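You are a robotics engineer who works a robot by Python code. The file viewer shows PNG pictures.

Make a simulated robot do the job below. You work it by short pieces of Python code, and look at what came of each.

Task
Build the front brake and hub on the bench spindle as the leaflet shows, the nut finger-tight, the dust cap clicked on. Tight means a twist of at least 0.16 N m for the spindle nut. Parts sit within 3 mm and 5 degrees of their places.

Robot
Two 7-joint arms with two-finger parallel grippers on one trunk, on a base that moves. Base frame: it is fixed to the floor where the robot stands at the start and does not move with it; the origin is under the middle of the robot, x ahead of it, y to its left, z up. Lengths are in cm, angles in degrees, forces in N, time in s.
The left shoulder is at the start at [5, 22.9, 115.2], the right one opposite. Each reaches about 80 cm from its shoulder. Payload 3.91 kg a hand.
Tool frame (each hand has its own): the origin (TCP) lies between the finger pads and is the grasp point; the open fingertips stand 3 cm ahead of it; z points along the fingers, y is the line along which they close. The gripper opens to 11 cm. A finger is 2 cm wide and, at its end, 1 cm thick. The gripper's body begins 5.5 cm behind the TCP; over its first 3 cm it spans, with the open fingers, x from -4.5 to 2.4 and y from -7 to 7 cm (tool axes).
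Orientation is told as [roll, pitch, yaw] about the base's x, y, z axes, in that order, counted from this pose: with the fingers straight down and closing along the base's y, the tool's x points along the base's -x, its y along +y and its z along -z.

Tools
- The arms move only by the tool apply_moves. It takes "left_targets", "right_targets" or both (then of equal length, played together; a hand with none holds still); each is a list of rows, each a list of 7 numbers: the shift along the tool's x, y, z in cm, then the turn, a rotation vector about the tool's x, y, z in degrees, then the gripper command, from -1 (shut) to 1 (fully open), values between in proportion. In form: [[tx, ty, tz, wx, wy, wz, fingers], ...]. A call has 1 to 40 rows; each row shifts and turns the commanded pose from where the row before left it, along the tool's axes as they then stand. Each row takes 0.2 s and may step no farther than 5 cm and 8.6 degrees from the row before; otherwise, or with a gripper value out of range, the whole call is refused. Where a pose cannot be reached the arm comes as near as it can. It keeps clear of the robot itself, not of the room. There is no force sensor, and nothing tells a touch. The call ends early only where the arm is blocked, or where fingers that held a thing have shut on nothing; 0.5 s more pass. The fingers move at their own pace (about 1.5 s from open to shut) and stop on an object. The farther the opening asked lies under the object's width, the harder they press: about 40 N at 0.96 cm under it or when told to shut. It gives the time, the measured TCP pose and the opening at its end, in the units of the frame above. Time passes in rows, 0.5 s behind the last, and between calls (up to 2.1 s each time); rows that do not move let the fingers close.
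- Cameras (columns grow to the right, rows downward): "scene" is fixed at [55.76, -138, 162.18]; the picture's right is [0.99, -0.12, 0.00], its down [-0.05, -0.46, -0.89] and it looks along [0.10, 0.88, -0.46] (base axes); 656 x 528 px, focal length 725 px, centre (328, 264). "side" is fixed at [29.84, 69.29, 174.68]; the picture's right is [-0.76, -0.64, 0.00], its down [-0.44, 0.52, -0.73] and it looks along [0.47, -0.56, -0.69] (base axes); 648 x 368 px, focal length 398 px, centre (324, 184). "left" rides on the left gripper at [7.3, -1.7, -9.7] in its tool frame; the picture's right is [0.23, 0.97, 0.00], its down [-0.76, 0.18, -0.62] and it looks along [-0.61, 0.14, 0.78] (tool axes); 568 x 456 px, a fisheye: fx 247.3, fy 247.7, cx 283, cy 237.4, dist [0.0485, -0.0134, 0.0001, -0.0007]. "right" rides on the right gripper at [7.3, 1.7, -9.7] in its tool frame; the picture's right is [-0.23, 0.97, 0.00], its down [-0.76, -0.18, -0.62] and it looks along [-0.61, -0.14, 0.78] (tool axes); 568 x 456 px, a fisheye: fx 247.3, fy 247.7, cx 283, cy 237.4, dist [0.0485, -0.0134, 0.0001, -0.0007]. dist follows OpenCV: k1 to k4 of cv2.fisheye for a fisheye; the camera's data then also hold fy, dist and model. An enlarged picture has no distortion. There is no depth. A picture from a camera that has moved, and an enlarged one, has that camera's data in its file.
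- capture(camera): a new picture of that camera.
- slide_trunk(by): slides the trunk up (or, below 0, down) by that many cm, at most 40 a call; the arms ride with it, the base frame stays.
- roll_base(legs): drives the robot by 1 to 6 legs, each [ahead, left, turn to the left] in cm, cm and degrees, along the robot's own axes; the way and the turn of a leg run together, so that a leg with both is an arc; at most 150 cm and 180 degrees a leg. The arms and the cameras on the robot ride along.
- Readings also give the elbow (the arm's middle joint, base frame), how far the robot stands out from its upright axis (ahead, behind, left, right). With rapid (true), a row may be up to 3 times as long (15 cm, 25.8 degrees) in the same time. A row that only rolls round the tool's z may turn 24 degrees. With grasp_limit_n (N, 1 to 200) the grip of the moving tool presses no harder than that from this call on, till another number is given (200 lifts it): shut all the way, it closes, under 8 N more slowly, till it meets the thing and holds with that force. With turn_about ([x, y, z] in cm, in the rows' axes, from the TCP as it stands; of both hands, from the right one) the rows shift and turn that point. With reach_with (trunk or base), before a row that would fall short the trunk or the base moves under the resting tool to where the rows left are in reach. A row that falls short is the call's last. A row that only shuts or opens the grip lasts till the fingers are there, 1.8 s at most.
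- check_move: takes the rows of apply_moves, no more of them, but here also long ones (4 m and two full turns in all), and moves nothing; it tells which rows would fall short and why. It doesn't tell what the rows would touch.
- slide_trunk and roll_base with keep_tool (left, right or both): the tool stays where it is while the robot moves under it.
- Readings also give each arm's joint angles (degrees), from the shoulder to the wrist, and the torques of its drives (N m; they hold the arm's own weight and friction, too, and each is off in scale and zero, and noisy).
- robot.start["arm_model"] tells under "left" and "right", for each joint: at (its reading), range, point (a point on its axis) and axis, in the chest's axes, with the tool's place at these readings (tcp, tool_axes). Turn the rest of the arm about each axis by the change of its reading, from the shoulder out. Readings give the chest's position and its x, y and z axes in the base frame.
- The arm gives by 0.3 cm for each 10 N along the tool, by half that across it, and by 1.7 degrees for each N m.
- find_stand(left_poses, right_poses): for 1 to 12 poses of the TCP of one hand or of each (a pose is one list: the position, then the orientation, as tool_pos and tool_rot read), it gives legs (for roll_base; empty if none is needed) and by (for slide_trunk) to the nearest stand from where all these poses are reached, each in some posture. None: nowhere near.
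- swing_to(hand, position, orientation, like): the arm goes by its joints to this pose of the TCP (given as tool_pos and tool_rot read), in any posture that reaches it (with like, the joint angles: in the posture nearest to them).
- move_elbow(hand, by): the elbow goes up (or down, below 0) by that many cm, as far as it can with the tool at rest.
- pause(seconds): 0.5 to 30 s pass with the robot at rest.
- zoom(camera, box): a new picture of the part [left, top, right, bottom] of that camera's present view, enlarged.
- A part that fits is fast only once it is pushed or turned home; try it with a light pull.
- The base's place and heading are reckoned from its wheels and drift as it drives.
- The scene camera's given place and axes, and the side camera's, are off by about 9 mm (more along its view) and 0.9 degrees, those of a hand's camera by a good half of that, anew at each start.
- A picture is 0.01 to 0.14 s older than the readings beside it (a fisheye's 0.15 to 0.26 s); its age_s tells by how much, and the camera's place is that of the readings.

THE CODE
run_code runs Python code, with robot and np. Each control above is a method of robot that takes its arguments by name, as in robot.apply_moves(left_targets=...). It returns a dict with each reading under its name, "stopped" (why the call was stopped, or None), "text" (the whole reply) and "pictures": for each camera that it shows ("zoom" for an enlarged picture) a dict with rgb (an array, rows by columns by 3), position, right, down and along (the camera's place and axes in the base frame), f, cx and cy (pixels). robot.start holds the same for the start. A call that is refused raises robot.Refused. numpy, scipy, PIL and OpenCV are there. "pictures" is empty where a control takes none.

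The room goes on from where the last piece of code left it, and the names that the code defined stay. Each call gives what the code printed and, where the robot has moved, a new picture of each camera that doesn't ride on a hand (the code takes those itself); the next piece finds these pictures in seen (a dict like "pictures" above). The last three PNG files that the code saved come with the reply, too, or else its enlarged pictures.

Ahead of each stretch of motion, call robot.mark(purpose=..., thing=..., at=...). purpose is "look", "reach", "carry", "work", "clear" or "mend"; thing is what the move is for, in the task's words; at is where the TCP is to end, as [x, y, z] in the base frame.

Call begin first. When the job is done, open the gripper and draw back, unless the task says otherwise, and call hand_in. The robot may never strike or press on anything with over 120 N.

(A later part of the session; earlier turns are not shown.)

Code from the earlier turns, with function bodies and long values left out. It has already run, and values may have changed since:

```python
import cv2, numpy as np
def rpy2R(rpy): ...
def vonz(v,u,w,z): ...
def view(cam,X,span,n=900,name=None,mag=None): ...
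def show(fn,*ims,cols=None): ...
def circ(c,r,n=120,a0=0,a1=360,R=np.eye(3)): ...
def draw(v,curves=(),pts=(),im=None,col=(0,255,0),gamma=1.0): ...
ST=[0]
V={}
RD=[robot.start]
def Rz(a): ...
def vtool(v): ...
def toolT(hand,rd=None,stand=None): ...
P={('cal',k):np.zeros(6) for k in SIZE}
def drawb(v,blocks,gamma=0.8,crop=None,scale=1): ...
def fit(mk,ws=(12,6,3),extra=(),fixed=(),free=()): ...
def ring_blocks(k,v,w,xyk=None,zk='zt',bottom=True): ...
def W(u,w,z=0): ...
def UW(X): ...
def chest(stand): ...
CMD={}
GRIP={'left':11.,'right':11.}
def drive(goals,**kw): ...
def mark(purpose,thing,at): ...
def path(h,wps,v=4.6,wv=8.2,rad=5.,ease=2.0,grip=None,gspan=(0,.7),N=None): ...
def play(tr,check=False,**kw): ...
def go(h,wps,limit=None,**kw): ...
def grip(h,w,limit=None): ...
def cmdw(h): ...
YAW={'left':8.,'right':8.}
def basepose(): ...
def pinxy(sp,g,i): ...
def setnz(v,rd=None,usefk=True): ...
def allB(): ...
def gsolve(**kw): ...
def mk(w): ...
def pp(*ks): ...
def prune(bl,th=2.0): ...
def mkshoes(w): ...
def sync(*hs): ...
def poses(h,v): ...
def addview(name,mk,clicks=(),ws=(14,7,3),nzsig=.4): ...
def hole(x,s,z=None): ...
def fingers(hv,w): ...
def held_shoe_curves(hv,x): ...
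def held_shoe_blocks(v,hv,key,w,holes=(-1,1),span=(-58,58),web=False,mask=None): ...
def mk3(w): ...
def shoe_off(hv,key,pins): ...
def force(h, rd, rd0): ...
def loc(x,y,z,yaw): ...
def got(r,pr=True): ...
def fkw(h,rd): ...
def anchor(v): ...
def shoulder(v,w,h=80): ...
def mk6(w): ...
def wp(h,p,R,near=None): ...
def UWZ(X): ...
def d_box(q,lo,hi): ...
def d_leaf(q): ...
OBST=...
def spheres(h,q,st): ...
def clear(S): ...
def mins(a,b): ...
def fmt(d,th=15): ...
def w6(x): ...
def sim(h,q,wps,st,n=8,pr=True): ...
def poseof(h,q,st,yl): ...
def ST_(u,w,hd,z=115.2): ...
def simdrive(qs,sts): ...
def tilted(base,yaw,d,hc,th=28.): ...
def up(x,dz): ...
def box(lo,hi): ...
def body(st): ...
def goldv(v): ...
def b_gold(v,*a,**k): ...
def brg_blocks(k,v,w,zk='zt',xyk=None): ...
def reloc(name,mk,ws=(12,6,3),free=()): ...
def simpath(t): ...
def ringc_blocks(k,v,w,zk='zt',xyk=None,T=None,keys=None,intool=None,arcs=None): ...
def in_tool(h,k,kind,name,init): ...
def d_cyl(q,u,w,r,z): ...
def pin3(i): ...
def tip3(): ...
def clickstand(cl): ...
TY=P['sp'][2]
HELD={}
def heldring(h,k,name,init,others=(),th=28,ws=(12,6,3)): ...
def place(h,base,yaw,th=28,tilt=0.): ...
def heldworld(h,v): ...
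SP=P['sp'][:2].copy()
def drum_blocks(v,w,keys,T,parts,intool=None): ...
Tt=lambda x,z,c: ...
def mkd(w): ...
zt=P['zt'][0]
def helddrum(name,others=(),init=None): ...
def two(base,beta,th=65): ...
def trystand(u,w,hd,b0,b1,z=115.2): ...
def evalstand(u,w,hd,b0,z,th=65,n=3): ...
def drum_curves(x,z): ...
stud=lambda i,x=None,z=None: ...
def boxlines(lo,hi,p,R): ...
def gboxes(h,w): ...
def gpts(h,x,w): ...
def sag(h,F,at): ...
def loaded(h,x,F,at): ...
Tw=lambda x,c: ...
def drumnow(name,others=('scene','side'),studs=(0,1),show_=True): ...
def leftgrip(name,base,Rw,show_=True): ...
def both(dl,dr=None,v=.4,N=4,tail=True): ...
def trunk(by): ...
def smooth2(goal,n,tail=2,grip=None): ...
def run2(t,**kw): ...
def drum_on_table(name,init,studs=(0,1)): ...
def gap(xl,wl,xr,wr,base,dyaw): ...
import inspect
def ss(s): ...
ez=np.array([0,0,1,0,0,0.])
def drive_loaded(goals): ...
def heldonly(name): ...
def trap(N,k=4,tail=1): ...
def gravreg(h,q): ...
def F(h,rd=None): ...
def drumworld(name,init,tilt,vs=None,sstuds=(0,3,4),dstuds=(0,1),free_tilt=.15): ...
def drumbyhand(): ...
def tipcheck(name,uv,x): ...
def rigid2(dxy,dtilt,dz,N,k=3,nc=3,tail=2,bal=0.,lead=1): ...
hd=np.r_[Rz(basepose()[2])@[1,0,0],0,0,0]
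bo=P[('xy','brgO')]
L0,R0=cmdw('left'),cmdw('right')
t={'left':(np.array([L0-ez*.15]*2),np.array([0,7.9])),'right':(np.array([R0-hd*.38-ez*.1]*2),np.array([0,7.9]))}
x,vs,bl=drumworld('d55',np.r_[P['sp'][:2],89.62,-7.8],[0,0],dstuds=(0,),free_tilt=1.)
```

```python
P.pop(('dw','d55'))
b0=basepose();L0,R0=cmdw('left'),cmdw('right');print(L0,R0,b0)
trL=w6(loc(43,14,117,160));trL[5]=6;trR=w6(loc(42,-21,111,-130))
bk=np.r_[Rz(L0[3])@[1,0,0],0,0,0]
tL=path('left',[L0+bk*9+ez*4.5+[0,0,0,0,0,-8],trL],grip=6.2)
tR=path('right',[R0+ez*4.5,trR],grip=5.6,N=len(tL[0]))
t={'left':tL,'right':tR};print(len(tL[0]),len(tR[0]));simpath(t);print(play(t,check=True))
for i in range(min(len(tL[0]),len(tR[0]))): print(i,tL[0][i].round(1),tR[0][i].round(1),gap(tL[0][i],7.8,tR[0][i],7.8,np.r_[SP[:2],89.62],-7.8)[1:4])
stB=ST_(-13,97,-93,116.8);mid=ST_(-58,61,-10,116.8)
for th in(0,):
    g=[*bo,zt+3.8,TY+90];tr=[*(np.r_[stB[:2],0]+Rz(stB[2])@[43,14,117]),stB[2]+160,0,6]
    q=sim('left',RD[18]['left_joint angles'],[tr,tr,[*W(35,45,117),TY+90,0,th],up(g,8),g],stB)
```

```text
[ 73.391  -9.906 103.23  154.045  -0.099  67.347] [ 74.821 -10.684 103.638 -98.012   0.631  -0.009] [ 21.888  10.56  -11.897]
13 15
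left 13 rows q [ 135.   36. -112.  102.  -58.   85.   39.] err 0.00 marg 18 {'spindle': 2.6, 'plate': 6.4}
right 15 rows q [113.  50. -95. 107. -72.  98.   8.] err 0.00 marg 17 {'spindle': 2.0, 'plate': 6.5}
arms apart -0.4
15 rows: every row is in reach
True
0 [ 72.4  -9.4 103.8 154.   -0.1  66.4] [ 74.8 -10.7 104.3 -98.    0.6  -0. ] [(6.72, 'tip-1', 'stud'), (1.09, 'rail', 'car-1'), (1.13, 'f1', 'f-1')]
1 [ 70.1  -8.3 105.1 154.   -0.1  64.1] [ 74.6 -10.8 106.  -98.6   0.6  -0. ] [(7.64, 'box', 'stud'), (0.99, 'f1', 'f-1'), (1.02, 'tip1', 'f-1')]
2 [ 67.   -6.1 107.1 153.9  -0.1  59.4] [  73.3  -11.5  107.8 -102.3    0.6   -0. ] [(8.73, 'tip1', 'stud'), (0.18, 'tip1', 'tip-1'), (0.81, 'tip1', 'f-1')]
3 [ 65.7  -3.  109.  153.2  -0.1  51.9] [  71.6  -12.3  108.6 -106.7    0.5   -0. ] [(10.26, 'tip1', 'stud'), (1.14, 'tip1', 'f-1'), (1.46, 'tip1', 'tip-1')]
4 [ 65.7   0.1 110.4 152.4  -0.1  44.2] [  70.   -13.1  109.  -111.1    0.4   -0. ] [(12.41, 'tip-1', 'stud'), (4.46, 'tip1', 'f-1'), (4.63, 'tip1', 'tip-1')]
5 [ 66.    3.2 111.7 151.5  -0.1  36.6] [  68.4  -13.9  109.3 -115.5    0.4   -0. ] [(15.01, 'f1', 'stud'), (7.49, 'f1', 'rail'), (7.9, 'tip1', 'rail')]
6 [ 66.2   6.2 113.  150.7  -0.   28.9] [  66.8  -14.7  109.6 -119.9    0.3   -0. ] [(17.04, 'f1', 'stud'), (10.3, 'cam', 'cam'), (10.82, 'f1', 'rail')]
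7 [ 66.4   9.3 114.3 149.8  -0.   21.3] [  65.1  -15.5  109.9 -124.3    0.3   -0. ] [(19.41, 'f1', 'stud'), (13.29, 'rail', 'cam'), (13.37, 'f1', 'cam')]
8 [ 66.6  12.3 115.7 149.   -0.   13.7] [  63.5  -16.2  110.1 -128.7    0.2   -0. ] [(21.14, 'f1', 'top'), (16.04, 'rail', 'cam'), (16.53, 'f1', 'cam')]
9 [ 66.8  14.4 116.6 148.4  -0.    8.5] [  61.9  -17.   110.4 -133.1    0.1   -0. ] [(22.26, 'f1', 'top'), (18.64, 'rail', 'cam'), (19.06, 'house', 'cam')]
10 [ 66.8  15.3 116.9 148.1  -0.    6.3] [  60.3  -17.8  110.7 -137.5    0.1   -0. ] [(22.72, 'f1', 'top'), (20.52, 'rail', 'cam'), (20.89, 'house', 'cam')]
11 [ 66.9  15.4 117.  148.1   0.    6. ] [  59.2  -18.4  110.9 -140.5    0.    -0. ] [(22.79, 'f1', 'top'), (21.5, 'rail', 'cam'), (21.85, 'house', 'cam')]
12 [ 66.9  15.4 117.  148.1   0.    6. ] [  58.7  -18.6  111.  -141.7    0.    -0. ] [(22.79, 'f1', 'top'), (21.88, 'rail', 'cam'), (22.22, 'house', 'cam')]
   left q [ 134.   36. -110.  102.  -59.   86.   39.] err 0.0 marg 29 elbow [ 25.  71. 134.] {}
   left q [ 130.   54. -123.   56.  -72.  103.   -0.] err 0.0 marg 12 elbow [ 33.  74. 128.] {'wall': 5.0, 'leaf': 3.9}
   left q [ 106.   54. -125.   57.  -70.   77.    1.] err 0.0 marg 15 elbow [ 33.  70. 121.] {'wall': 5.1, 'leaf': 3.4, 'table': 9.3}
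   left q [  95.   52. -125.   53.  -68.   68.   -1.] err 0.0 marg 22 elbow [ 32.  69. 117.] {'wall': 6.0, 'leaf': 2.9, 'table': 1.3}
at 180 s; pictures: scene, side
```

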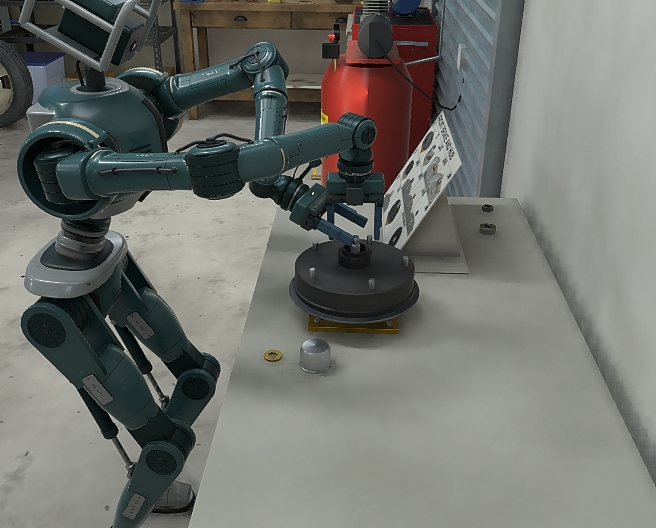

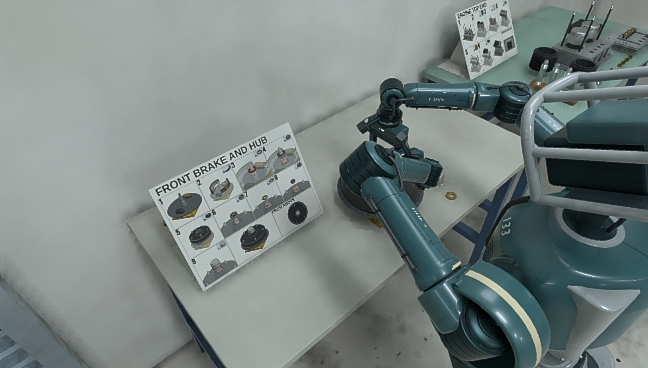

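```python
tL=path('left',[L0+bk*11+ez*3+[0,0,0,0,0,-8],trL],grip=6.2,gspan=(.4,.9))
tR=path('right',[R0+ez*5,trR],grip=5.6,gspan=(.3,.9))
tR=(np.vstack([[R0]*2,tR[0]]),np.r_[[GRIP['right']]*2,tR[1]])
t={'left':tL,'right':tR};print(len(tL[0]),len(tR[0]));simpath(t)
gs=[gap(tL[0][i],7.8,tR[0][i],7.8,np.r_[SP[:2],89.62],-7.8)[2] for i in range(8)];print(gs)
assert min(g[0] for g in gs)>.8 and play(t,check=True)
mark('clear','drum',trL[:3]);r=play(t)
x,vs,bl=drumworld('d56',np.r_[P['sp'][:2],89.62,-7.8],[0,0],dstuds=(0,1,3,4),free_tilt=1.)
show('a.png',*[drawb(v,bl,gamma=.7,scale=.7) for v in vs])
qs={h:RD[-1][h+'_joint angles'] for h in CMD};print(RD[-1]['stands out'])
simdrive(qs,[np.r_[basepose(),116.8],mid,stB])
```

```text
13 13
left 13 rows q [ 135.   36. -112.  102.  -58.   85.   39.] err 0.00 marg 17 {'spindle': 2.6, 'plate': 6.2}
right 13 rows q [113.  50. -95. 107. -72.  98.   8.] err 0.00 marg 17 {'spindle': 1.6, 'plate': 5.8}
arms apart 0.2
[(1.05, 'rail', 'car-1'), (1.13, 'tip1', 'f-1'), (2.13, 'tip1', 'f-1'), (4.06, 'tip1', 'f-1'), (4.78, 'tip1', 'f-1'), (8.0, 'tip1', 'f-1'), (10.61, 'cam', 'cam'), (14.14, 'rail', 'cam')]
13 rows: every row is in reach
left at [ 66.84  15.44 116.99] [  0.    6.1 148. ] off cmd [-0.01  0.05 -0.01] [-0.05 -0.08 -0.1 ] w 6.35 q [131.9, 36.6, -108.4, 101.5, -60.3, 87.3, 39.8] tq [12.09, -2.84, 5.09, -2.56, -0.07, 0.03, -0.02] chest z 116.89
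right at [ 58.58 -18.66 111.09] [   0.    -0.1 -141.8] off cmd [-0.07 -0.01  0.09] [-0.06  0.08  0.1 ] w 5.54 q [112.4, 49.5, -93.4, 107.6, -72.0, 98.6, 8.8] tq [10.6, -2.65, 5.76, -1.32, -0.05, 0.07, -0.02] chest z 116.89
d56 drum-spindle [-0.002 -0.003] z 89.62 yaw -7.88 tilt [-0.03 -0.03] [21, 24, 24, 57, 27, 8, 24, 23, 22, 32]
[51.9, 29.5, 46.6, 51.4]
   leg [-8. 48. -7.] {'spindle': 14.5, 'plate': 13.4, 'tleg': 8.7}
   leg [ -0.  63. -83.] {'wall': 16.2, 'leaf': 18.0, 'tleg': 4.1}
at 183 s; pictures: scene, side, a.png
```

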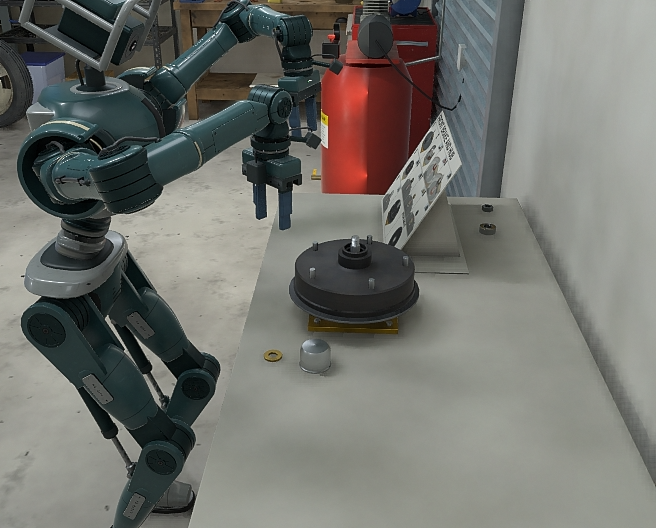

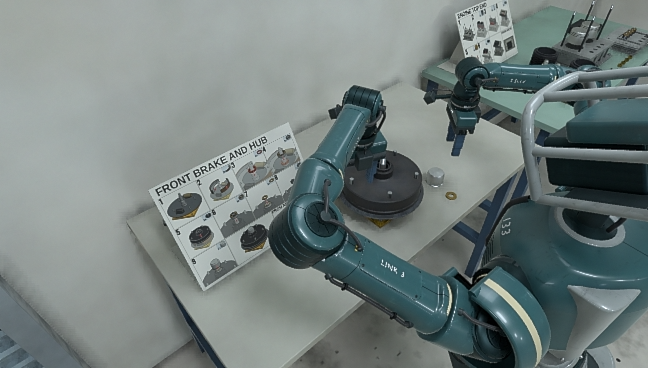

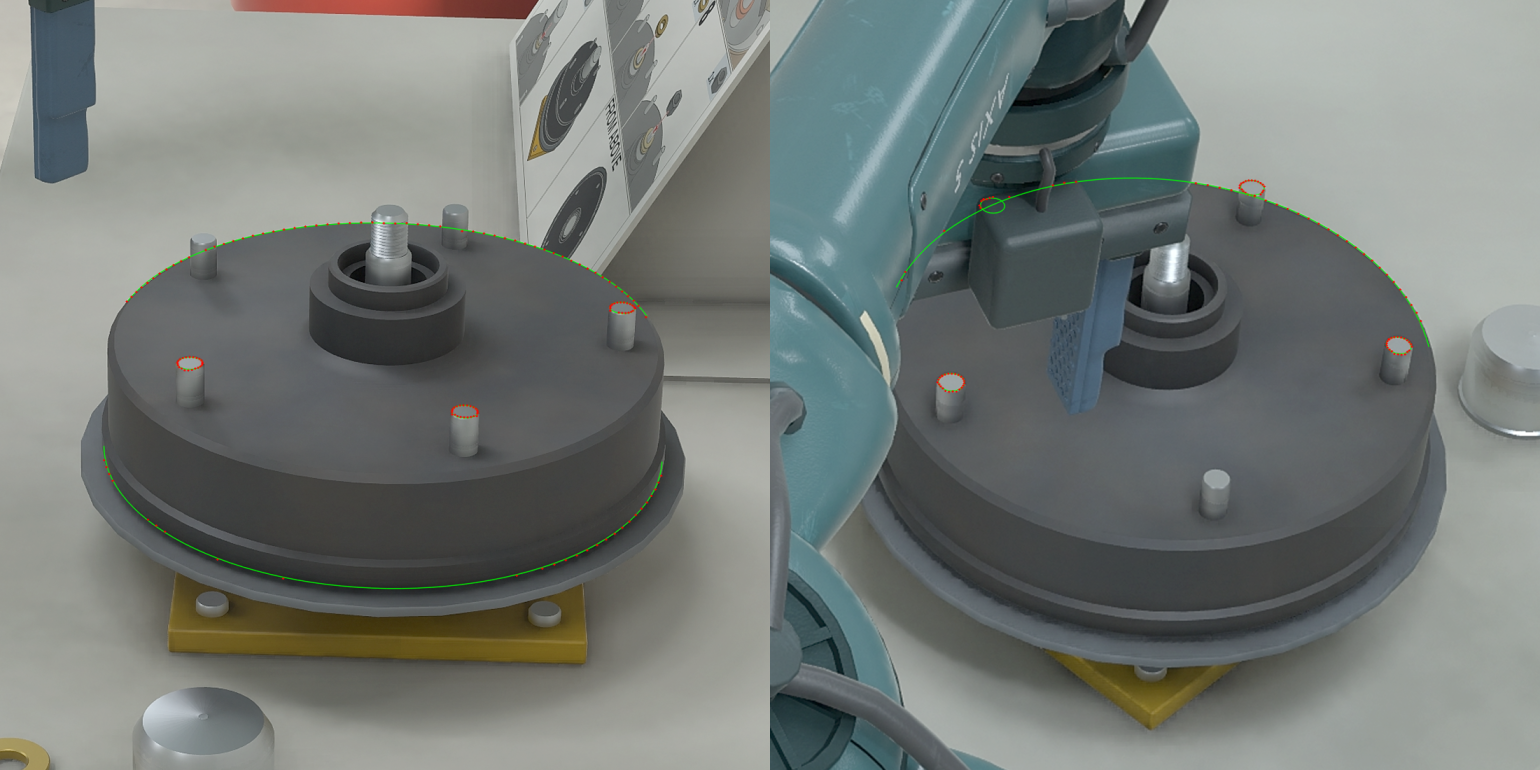

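```python
P['drumS']=P[('dw','d56')].copy()
mid=ST_(-60,63,-11,116.8);simdrive(qs,[np.r_[basepose(),116.8],mid,stB])
def travel(goals):
    h0=basepose()[2];r=drive([g[:3] for g in goals])
    for h in CMD: YAW[h]+=basepose()[2]-h0
    b=basepose();print('base',b,UW(b[:2]),b[2]-TY,RD[-1]['time'],cmdw('left'),cmdw('right'));return r
mark('reach','outer bearing',[*bo,zt+3.8])
r=travel([mid,stB])
pl=toolT('left')[0];pr=toolT('right')[0]
vs=[view('scene',pl,30,800,name='sc57'),view('scene',pr,30,800,name='sc57r')]
vl=view('left',W(10,25,90),110,1000,name='l57');setnz(vl);vr=view('right',W(0,0,92),50,1000,name='r57');setnz(vr)
show('a.png',draw(vs[0],fingers(vl,RD[-1]['left_grip_width']),[]),draw(vs[1],fingers(vr,RD[-1]['right_grip_width']),[]))
cur=drum_curves([*P['sp'][:2],-7.88],89.62)+[circ([*bo,zt+1.5],2.1)]
show('b.png',draw(vl,cur,[]),draw(vr,cur,[]))
```

```text
leg [-10.  49.  -8.] {'spindle': 15.1, 'plate': 13.5, 'tleg': 10.6}
   leg [  2.  63. -82.] {'wall': 16.2, 'leaf': 18.0, 'tleg': 4.5}
legs [[-10.2  49.3  -7.9]
 [  2.3  63.2 -82. ]]
base [ 77.644  90.445 -99.577] [-13.054 100.459] -90.73870473864159 193.7 [ 84.358  45.582 116.97   60.241  -0.037   6.09 ] [  50.136   52.558  111.006 -229.435    0.021   -0.07 ]
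at 194 s; pictures: scene, side, a.png, b.png
```

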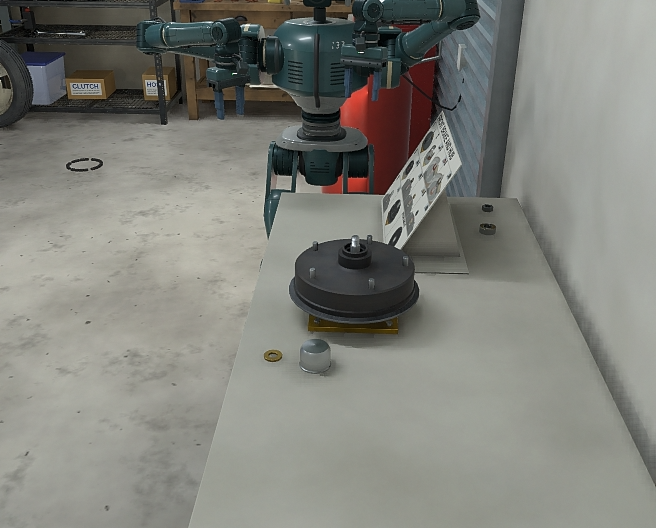

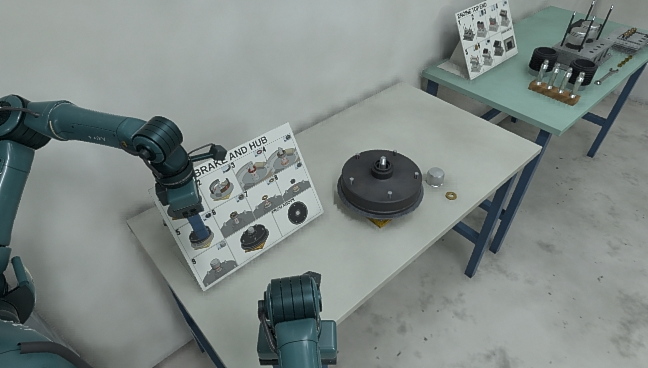

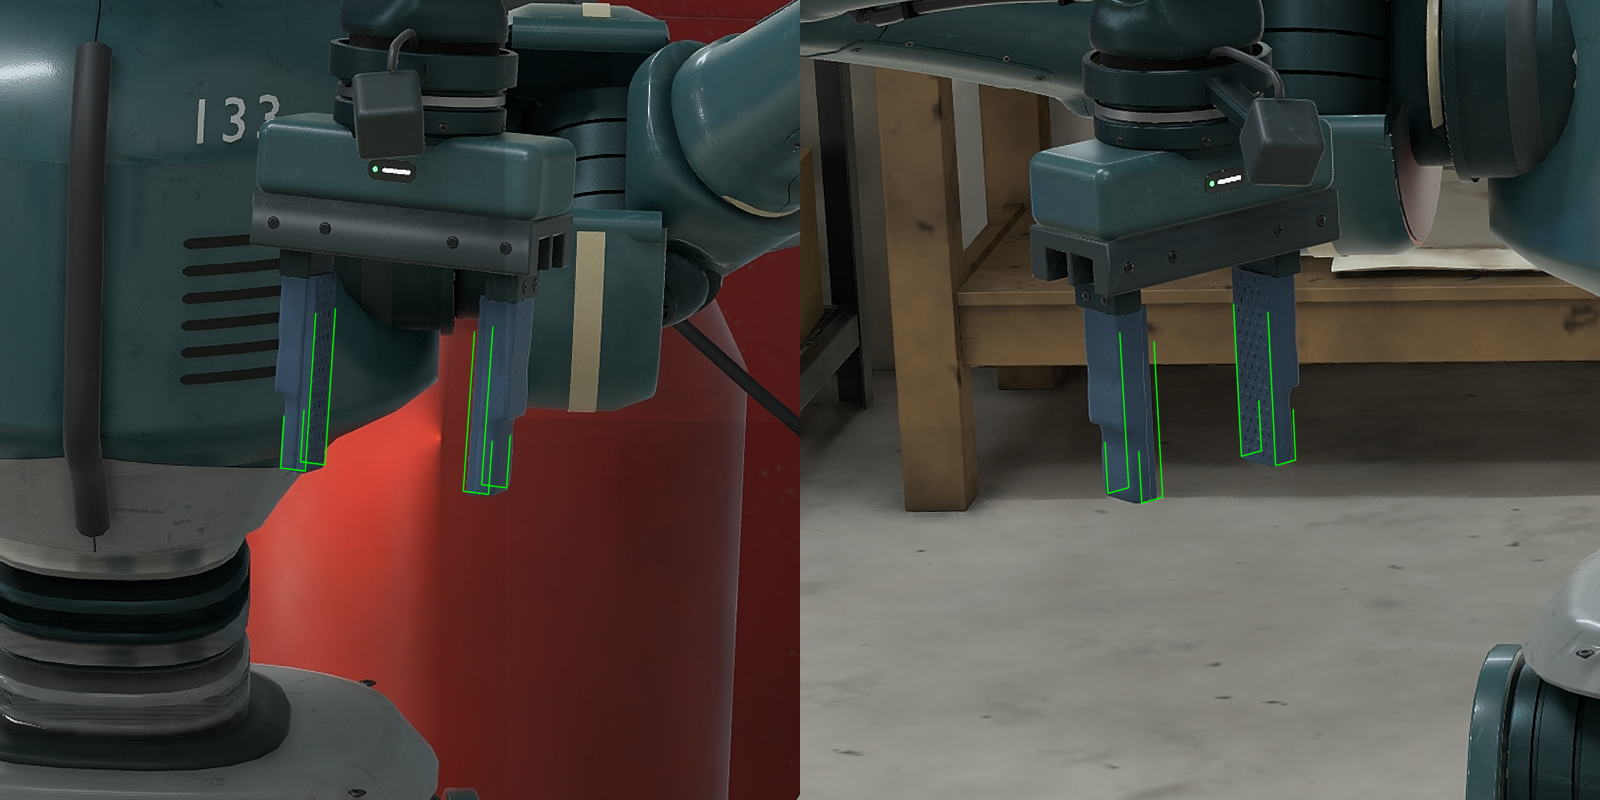

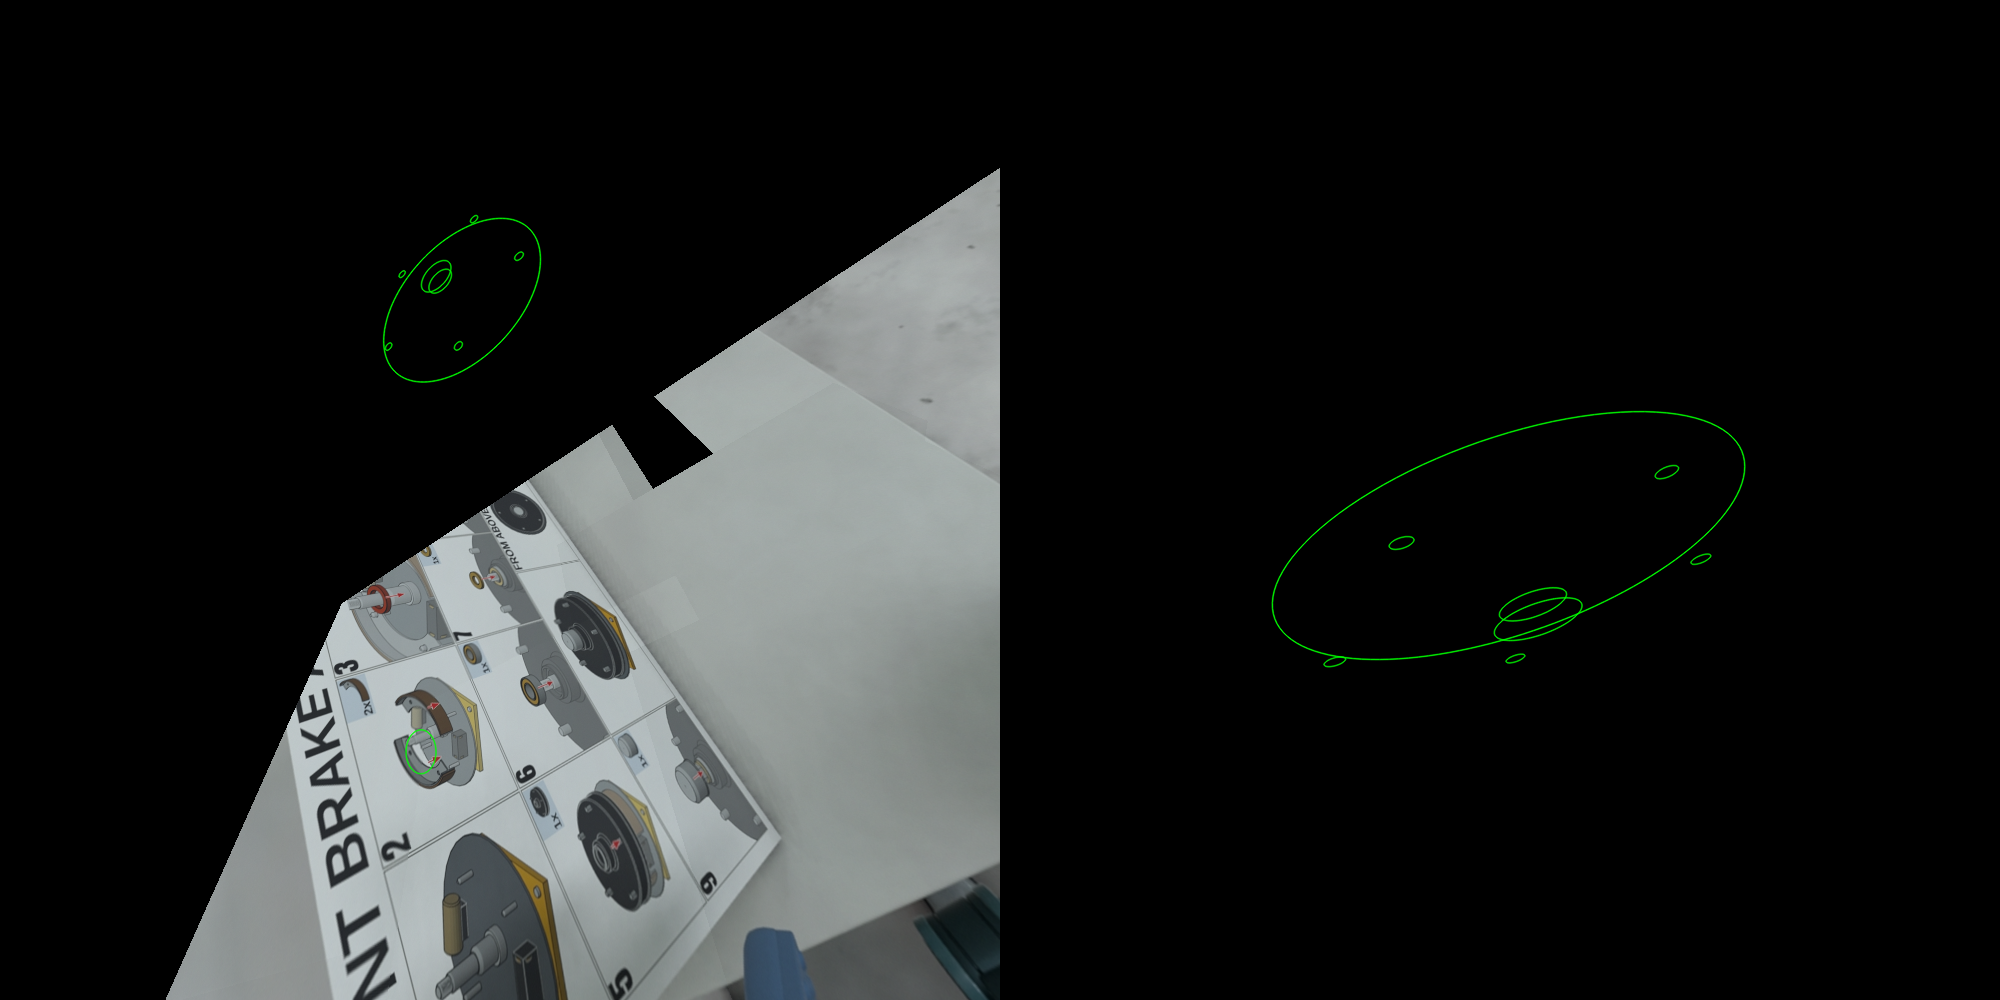

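```python
for th in(0,5,10):
    g=w6(tilted([*bo,zt],TY+90,np.cos(np.radians(th))*0,.8,th));g=w6([*(np.r_[bo,zt+.8]-3*rpy2R([0,th,TY+90])[:,2]),TY+90,0,th])
    t={'left':path('left',[[*W(35.3,54,117.5),TY+90,0,6],[*W(35.3,48,104),TY+90,0,th],up(g,4),g],rad=4)}
    print(th,g);simpath(t);print(play(t,check=True))
```

```text
0 [114.993  24.44   87.848  81.162   0.      0.   ]
left 19 rows q [  87.   37. -119.   28.  -63.   74.  -11.] err 0.00 marg 13 {'wall': 4.6, 'door': 7.8, 'leaf': 1.5, 'table': 1.3}
arms apart 21.9
19 rows: every row is in reach
True
5 [115.033  24.698  87.837  81.162   0.      5.   ]
left 19 rows q [  90.   43. -120.   41.  -66.   66.   -6.] err 0.00 marg 13 {'wall': 4.5, 'door': 7.8, 'leaf': 2.8, 'table': 1.3}
arms apart 21.9
19 rows: every row is in reach
True
10 [115.073  24.955  87.803  81.162   0.     10.   ]
left 19 rows q [  92.   48. -121.   51.  -69.   59.   -1.] err 0.00 marg 13 {'wall': 4.3, 'door': 7.8, 'leaf': 2.8, 'table': 1.3}
arms apart 21.9
19 rows: every row is in reach
True
at 194 s; pictures: scene, side
```

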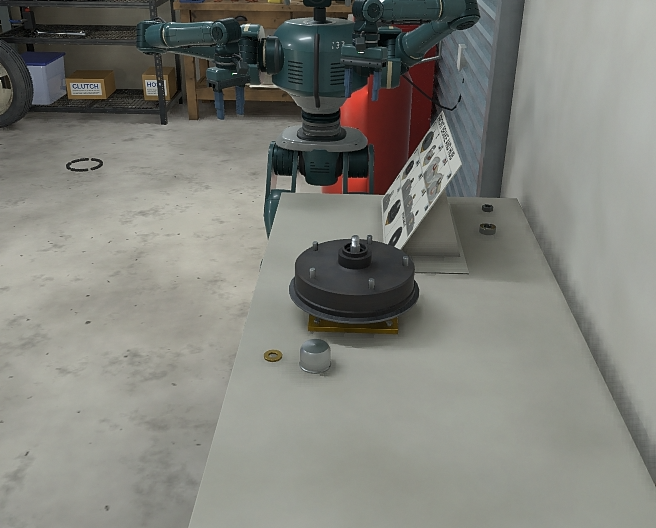

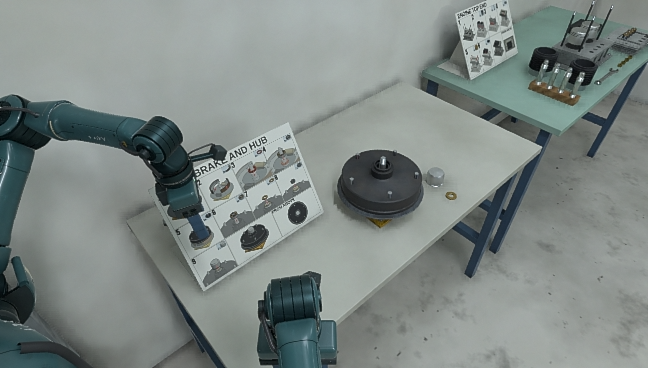

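```python
def tipsat(X,yaw,th=0): return w6([*(np.array(X,float)-3*rpy2R([0,th,yaw])[:,2]),yaw,0,th])
th=7;g=tipsat([*bo,zt+.85],TY+90,th)
t={'left':path('left',[[*W(35.3,52,118),TY+90,0,6],[*W(35.3,47,104),TY+90,0,th],up(g,3)],rad=4)}
simpath(t);assert play(t,check=True)
r=play(t)
v=view('left',[*bo,zt+1],12,900,name='l58');setnz(v);sc=view('scene',[*bo,zt+4],20,900,name='sc58')
cur=[circ([*bo,zt+1.47],2.06),circ([*bo,zt+1.47],1.05)]
show('a.png',draw(v,cur+fingers(v,RD[-1]['left_grip_width']),[]),draw(sc,cur+fingers(v,RD[-1]['left_grip_width']),[]))
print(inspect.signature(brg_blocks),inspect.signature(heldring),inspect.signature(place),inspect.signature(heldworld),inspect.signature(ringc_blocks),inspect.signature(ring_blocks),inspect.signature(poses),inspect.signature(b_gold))
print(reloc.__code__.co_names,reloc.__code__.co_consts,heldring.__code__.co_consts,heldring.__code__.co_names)
```

```text
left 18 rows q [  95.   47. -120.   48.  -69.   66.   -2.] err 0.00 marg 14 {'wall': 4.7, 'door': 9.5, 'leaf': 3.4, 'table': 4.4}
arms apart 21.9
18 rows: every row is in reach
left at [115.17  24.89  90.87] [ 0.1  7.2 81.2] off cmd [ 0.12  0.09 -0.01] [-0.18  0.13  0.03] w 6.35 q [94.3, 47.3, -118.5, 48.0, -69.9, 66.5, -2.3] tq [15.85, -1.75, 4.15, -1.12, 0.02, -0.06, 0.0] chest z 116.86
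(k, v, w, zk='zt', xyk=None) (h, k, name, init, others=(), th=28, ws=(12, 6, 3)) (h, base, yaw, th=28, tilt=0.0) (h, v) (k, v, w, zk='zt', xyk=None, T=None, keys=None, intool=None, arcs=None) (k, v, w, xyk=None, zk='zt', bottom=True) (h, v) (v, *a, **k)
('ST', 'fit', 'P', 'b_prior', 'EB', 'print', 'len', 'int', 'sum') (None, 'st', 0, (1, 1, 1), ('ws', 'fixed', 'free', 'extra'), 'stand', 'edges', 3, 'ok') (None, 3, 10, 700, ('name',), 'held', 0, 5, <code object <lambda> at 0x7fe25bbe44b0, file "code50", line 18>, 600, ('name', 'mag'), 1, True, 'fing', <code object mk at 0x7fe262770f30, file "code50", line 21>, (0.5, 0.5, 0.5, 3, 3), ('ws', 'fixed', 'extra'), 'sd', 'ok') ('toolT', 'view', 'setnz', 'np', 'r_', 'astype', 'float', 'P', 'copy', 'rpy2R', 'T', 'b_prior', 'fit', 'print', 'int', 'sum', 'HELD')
at 197 s; pictures: scene, side, a.png
```

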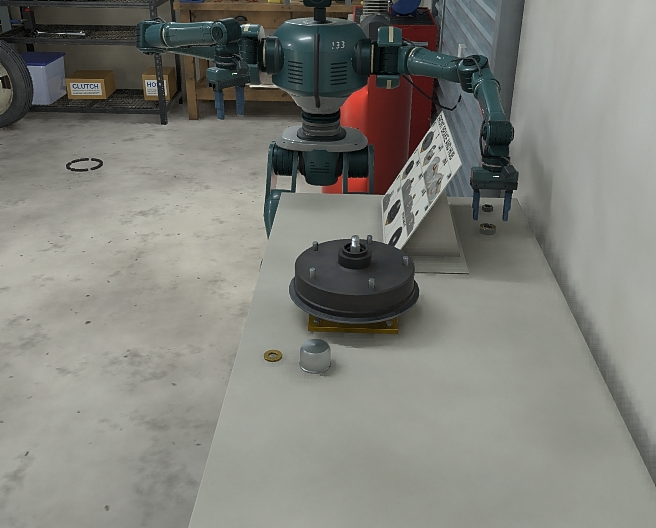

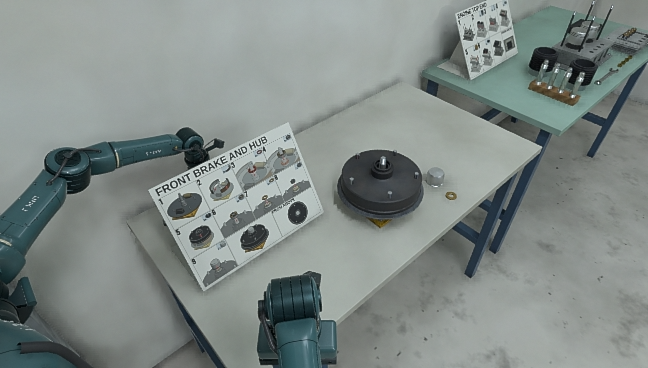

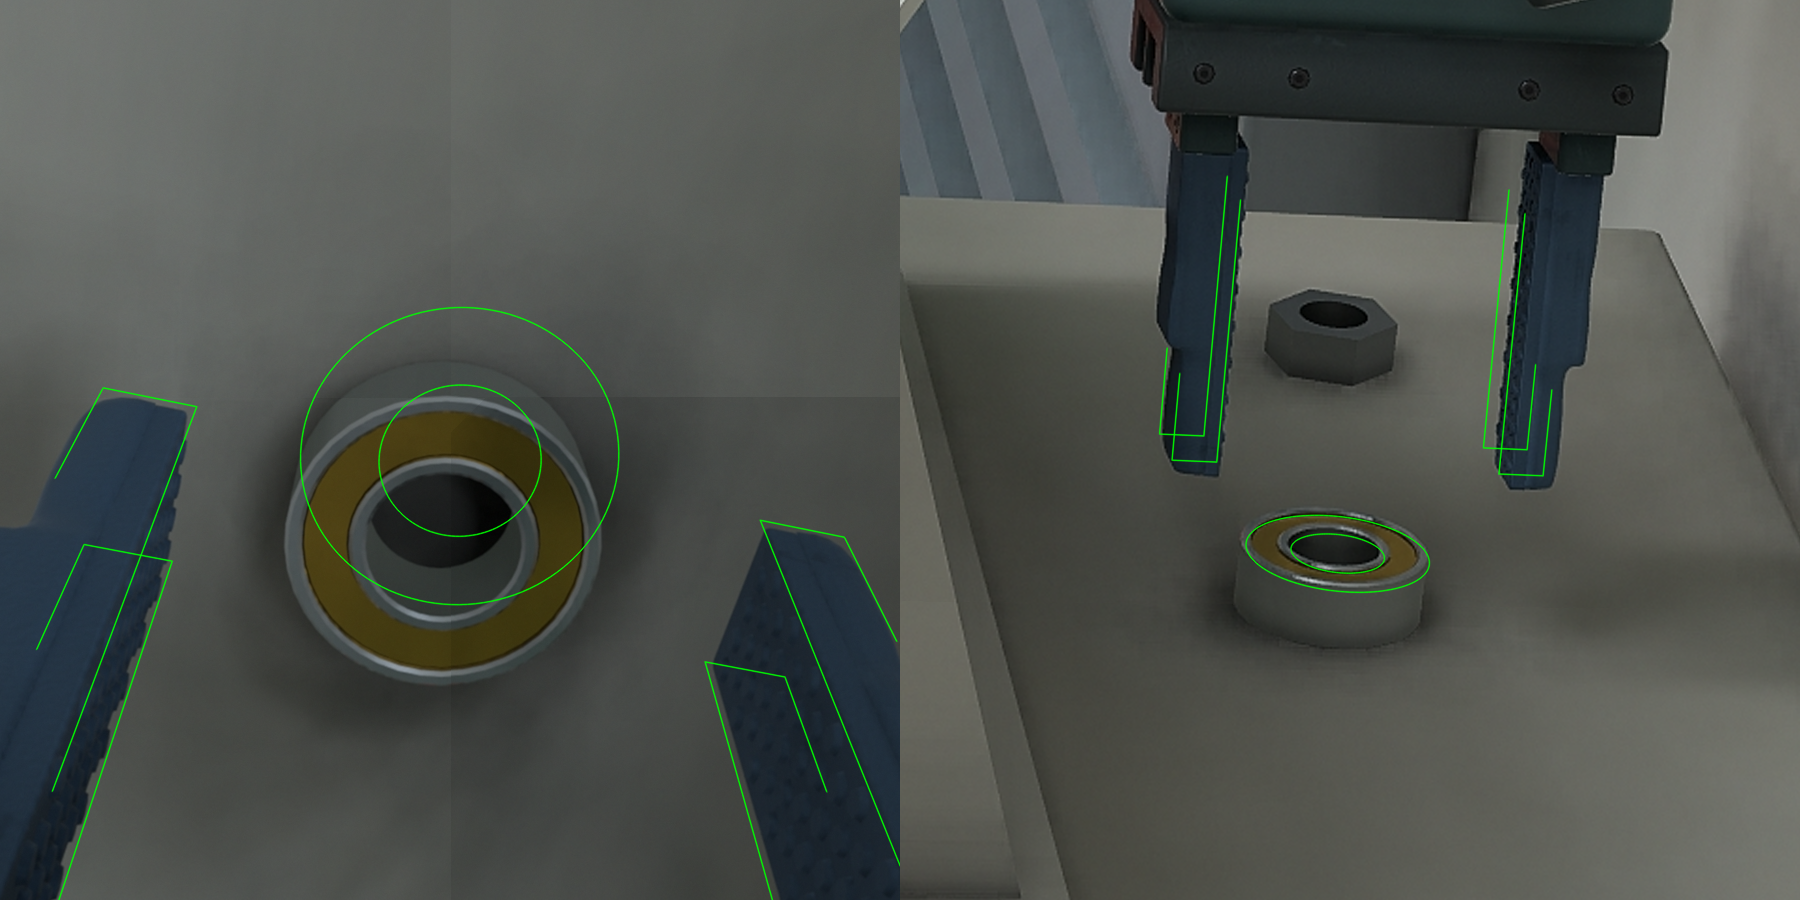

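```python
X1=vonz(sc,432,548,zt+1.5);X2=vonz(v,443,544,zt+1.5);print(X1,X2)
P[('xy','brgO')]=X1[:2].copy()
kk=[('xy','brgO')]
bl,_=fit(lambda w:brg_blocks('brgO',sc,w),ws=(6,3),fixed=[q for q in P if q not in kk]);print(P[('xy','brgO')],[int(q[3]['ok'].sum()) for q in bl])
P[('st',ST[0])][:2]+=P[('xy','brgO')]-X2[:2];print(ST,P[('st',ST[0])])
P[('xy','brgO2')]=P[('xy','brgO')].copy();P[('top','brgO')][:]=1.5
kk=[('xy','brgO2'),('gold','brgO')]
bl2,_=fit(lambda w:brg_blocks('brgO',v,w,xyk=('xy','brgO2')),ws=(8,4,3),fixed=[q for q in P if q not in kk]);print([P[k] for k in kk],[int(q[3]['ok'].sum()) for q in bl2])
P[('st',ST[0])][:2]+=P[('xy','brgO')]-P[('xy','brgO2')];bo=P[('xy','brgO')]
cur=[circ([*bo,zt+1.5],2.1),circ([*bo,zt+1.5],1.05),circ([*bo,zt],2.1),circ([*bo,zt],1.05)]
show('a.png',draw(v,cur+fingers(v,RD[-1]['left_grip_width']),[]),draw(sc,cur+fingers(v,RD[-1]['left_grip_width']),[]))
print(UW(bo),cmdw('left'),vtool(v)[0])
```

```text
[114.929  24.644  85.548] [115.131  25.604  85.548]
[115.016  24.788] [48, 48]
[8] [ 0.255 -0.176  1.4  ]
[array([115.014,  24.806]), array([1.86 , 1.261])] [48, 48]
[33.962 41.323] [114.935  23.967  90.876  81.162   0.      7.   ] [114.989  23.994  90.894]
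at 197 s; pictures: a.png
```

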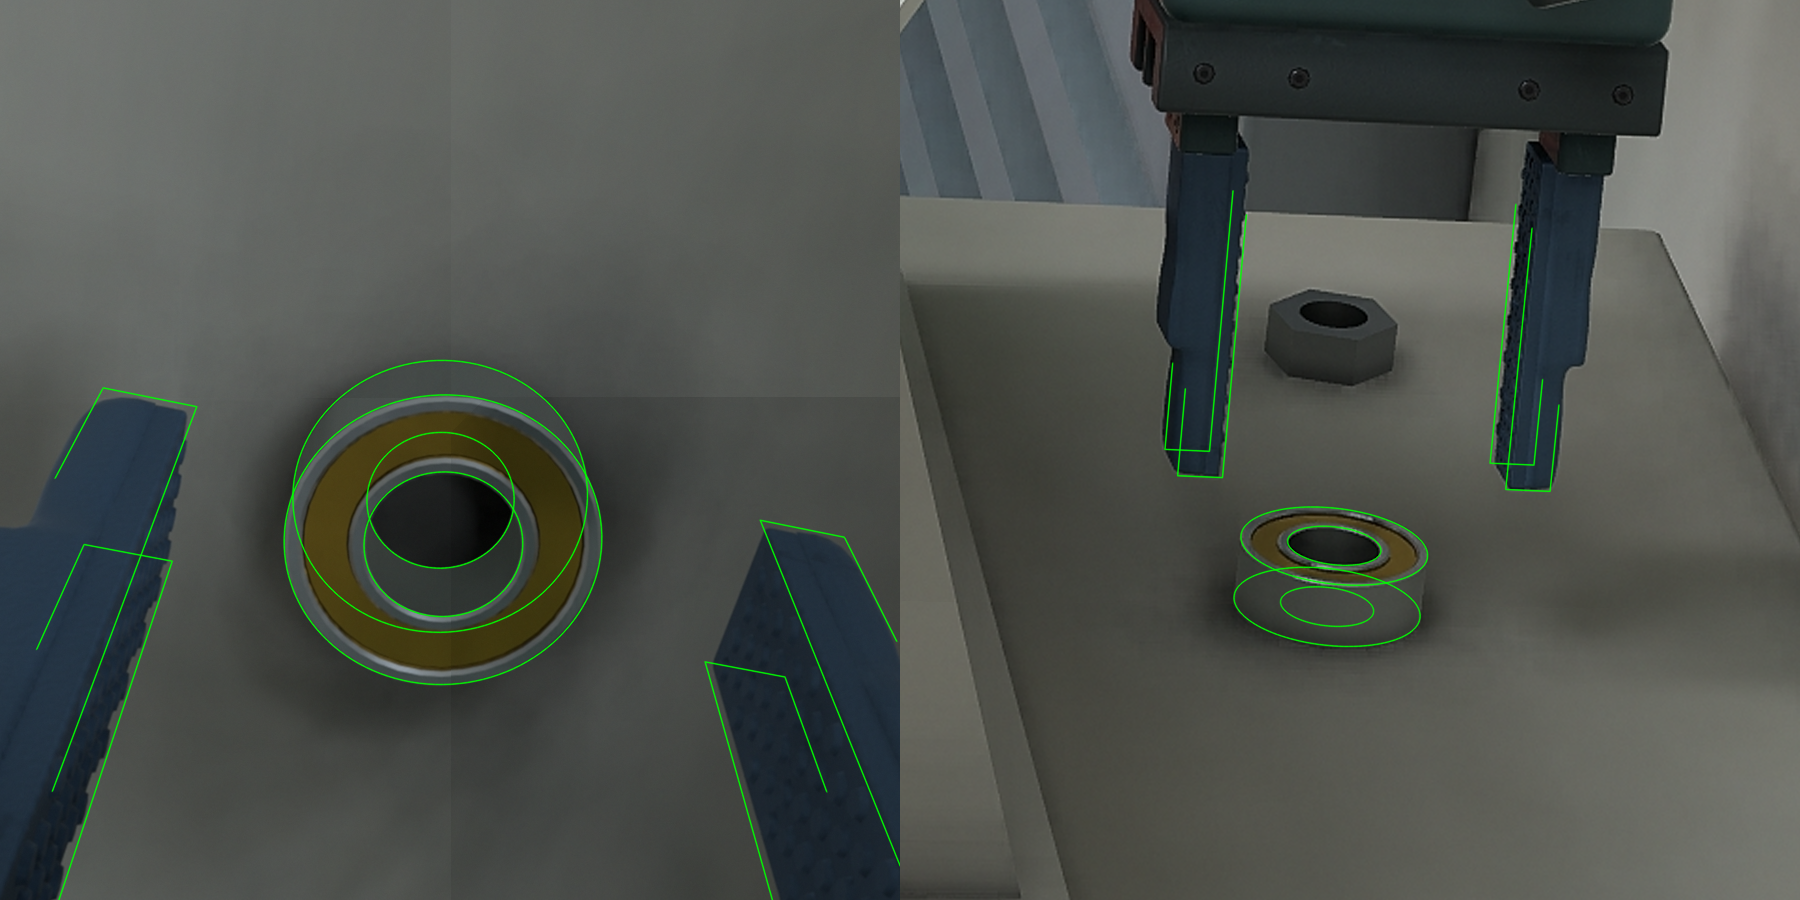

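```python
g=tipsat([*bo,zt+.86],TY+90,th)-[.03,0,0,0,0,0]
go('left',[g],v=1.2,grip=5.5)
grip('left',0,25)
p,R=toolT('left');init=R.T@(np.r_[bo,zt]-p);print(init)
out=heldring('left','brgO','l59',init,(),th=th);print(HELD['left'] if 'left' in HELD else HELD)
v=V['l59'];show('a.png',draw(v,cur+fingers(v,RD[-1]['left_grip_width']),[]))
```

```text
7 rows: every row is in reach
left at [115.08  25.11  87.93] [ 0.1  7.2 81.2] off cmd [ 0.03 -0.04  0.04] [-0.18  0.13  0.03] w 5.65 q [92.0, 49.1, -118.9, 51.6, -71.0, 62.6, -0.5] tq [15.26, -0.85, 4.07, -0.93, -0.03, -0.04, 0.03] chest z 116.86
left at [115.1   25.12  87.93] [ 0.   7.2 81.2] off cmd [ 0.05 -0.03  0.04] [-0.2   0.03  0.04] w 4.09 q [92.0, 49.1, -119.0, 51.7, -71.1, 62.6, -0.4] tq [15.64, -1.14, 4.18, -1.13, 0.05, 0.01, -0.02] chest z 116.86
[-0.149  0.029  3.894]
l59 held [-0.135 -0.015  3.876  0.119 -0.282] sd [0.027 0.014 0.028 0.481 0.471] [48, 48]
(('held', 'l59'), array([[-0.993,  0.   ,  0.122],
       [ 0.   ,  1.   ,  0.   ],
       [-0.122,  0.   , -0.993]]), {'cam': 'left', 'rgb': array([[[106, 108, 106],
        [105, 108, 105],
        [105, 109, 106],
        ...,
        [ 82,  83,  79],
        [ 82,  83,  80],
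        [ 83,  85,  81]],

       [[106, 109, 106],
        [105, 109, 105],
        [106, 109, 106],
        ...,
        [ 83,  85,  81],
        [ 81,  83,  79],
        [ 83,  84,  81]],

       [[107, 109, 106],
        [105, 108, 105],
        [105, 108, 105],
        ...,
        [ 82,  85,  81],
        [ 82,  84,  81],
        [ 82,  84,  81]],

       ...,

       [[ 20,  28,  29],
        [ 21,  29,  30],
        [ 21,  29,  30],
        ...,
        [ 35,  49,  64],
        [ 35,  49,  63],
        [ 35,  49,  63]],

       [[ 20,  29,  30],
        [ 20,  30,  30],
        [ 20,  31,  31],
        ...,
        [ 35,  48,  63],
        [ 35,  48,  62],
        [ 34,  47,  62]],

       [[ 21,  30,  31],
        [ 20,  29,  29],
        [ 20,  28,  29],
        ...,
        [ 35,  50,  64],
        [ 34,  48,  62],
        [ 34,  48,  62]]], shape=(700, 700, 3), dtype=uint8), 'f': np.float64(1133.768062909009), 'cx': 349.5, 'cy': 349.5, 'Rv': array([[ 1.   , -0.   , -0.001],
       [-0.   ,  0.989, -0.147],
       [ 0.001,  0.147,  0.989]]), 'pos0': array([116.11,  18.07,  98.52]), 'R0': array([[-0.998, -0.026, -0.051],
       [-0.049,  0.851,  0.522],
       [ 0.03 ,  0.524, -0.851]]), 'stand': 8, 'pose': 75, '_gold': {'cam': 'left', 'rgb': array([[[20, 20, 20],
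        [20, 20, 20],
        [18, 18, 18],
        ...,
        [24, 24, 24],
        [23, 23, 23],
        [23, 23, 23]],

       [[20, 20, 20],
        [20, 20, 20],
        [20, 20, 20],
        ...,
        [23, 23, 23],
        [23, 23, 23],
        [23, 23, 23]],

       [[21, 21, 21],
        [20, 20, 20],
        [20, 20, 20],
        ...,
        [21, 21, 21],
        [21, 21, 21],
        [21, 21, 21]],

       ...,

       [[ 0,  0,  0],
        [ 0,  0,  0],
        [ 0,  0,  0],
        ...,
        [ 0,  0,  0],
        [ 0,  0,  0],
        [ 0,  0,  0]],

       [[ 0,  0,  0],
        [ 0,  0,  0],
        [ 0,  0,  0],
        ...,
        [ 0,  0,  0],
        [ 0,  0,  0],
        [ 0,  0,  0]],

       [[ 0,  0,  0],
        [ 0,  0,  0],
        [ 0,  0,  0],
        ...,
        [ 0,  0,  0],
        [ 0,  0,  0],
        [ 0,  0,  0]]], shape=(700, 700, 3), dtype=uint8), 'f': np.float64(1133.768062909009), 'cx': 349.5, 'cy': 349.5, 'Rv': array([[ 1.   , -0.   , -0.001],
       [-0.   ,  0.989, -0.147],
       [ 0.001,  0.147,  0.989]]), 'pos0': array([116.11,  18.07,  98.52]), 'R0': array([[-0.998, -0.026, -0.051],
       [-0.049,  0.851,  0.522],
       [ 0.03 ,  0.524, -0.851]]), 'stand': 8, 'pose': 75, '_sm1': array([[[19.963, 19.963, 19.963],
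        [19.846, 19.846, 19.846],
        [19.778, 19.778, 19.778],
        ...,
        [22.807, 22.807, 22.807],
        [22.86 , 22.86 , 22.86 ],
        [22.813, 22.813, 22.813]],

       [[20.08 , 20.08 , 20.08 ],
        [19.996, 19.996, 19.996],
        [19.973, 19.973, 19.973],
        ...,
        [22.409, 22.409, 22.409],
        [22.477, 22.477, 22.477],
        [22.445, 22.445, 22.445]],

       [[20.286, 20.286, 20.286],
        [20.257, 20.257, 20.257],
        [20.286, 20.286, 20.286],
        ...,
        [21.728, 21.728, 21.728],
        [21.79 , 21.79 , 21.79 ],
        [21.743, 21.743, 21.743]],

       ...,

       [[ 0.   ,  0.   ,  0.   ],
        [ 0.   ,  0.   ,  0.   ],
        [ 0.   ,  0.   ,  0.   ],
        ...,
        [ 0.   ,  0.   ,  0.   ],
        [ 0.   ,  0.   ,  0.   ],
        [ 0.   ,  0.   ,  0.   ]],

       [[ 0.   ,  0.   ,  0.   ],
        [ 0.   ,  0.   ,  0.   ],
        [ 0.   ,  0.   ,  0.   ],
        ...,
        [ 0.   ,  0.   ,  0.   ],
        [ 0.   ,  0.   ,  0.   ],
        [ 0.   ,  0.   ,  0.   ]],

       [[ 0.   ,  0.   ,  0.   ],
        [ 0.   ,  0.   ,  0.   ],
        [ 0.   ,  0.   ,  0.   ],
        ...,
        [ 0.   ,  0.   ,  0.   ],
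        [ 0.   ,  0.   ,  0.   ],
        [ 0.   ,  0.   ,  0.   ]]], shape=(700, 700, 3), dtype=float32)}})
at 200 s; pictures: scene, side, a.png
```

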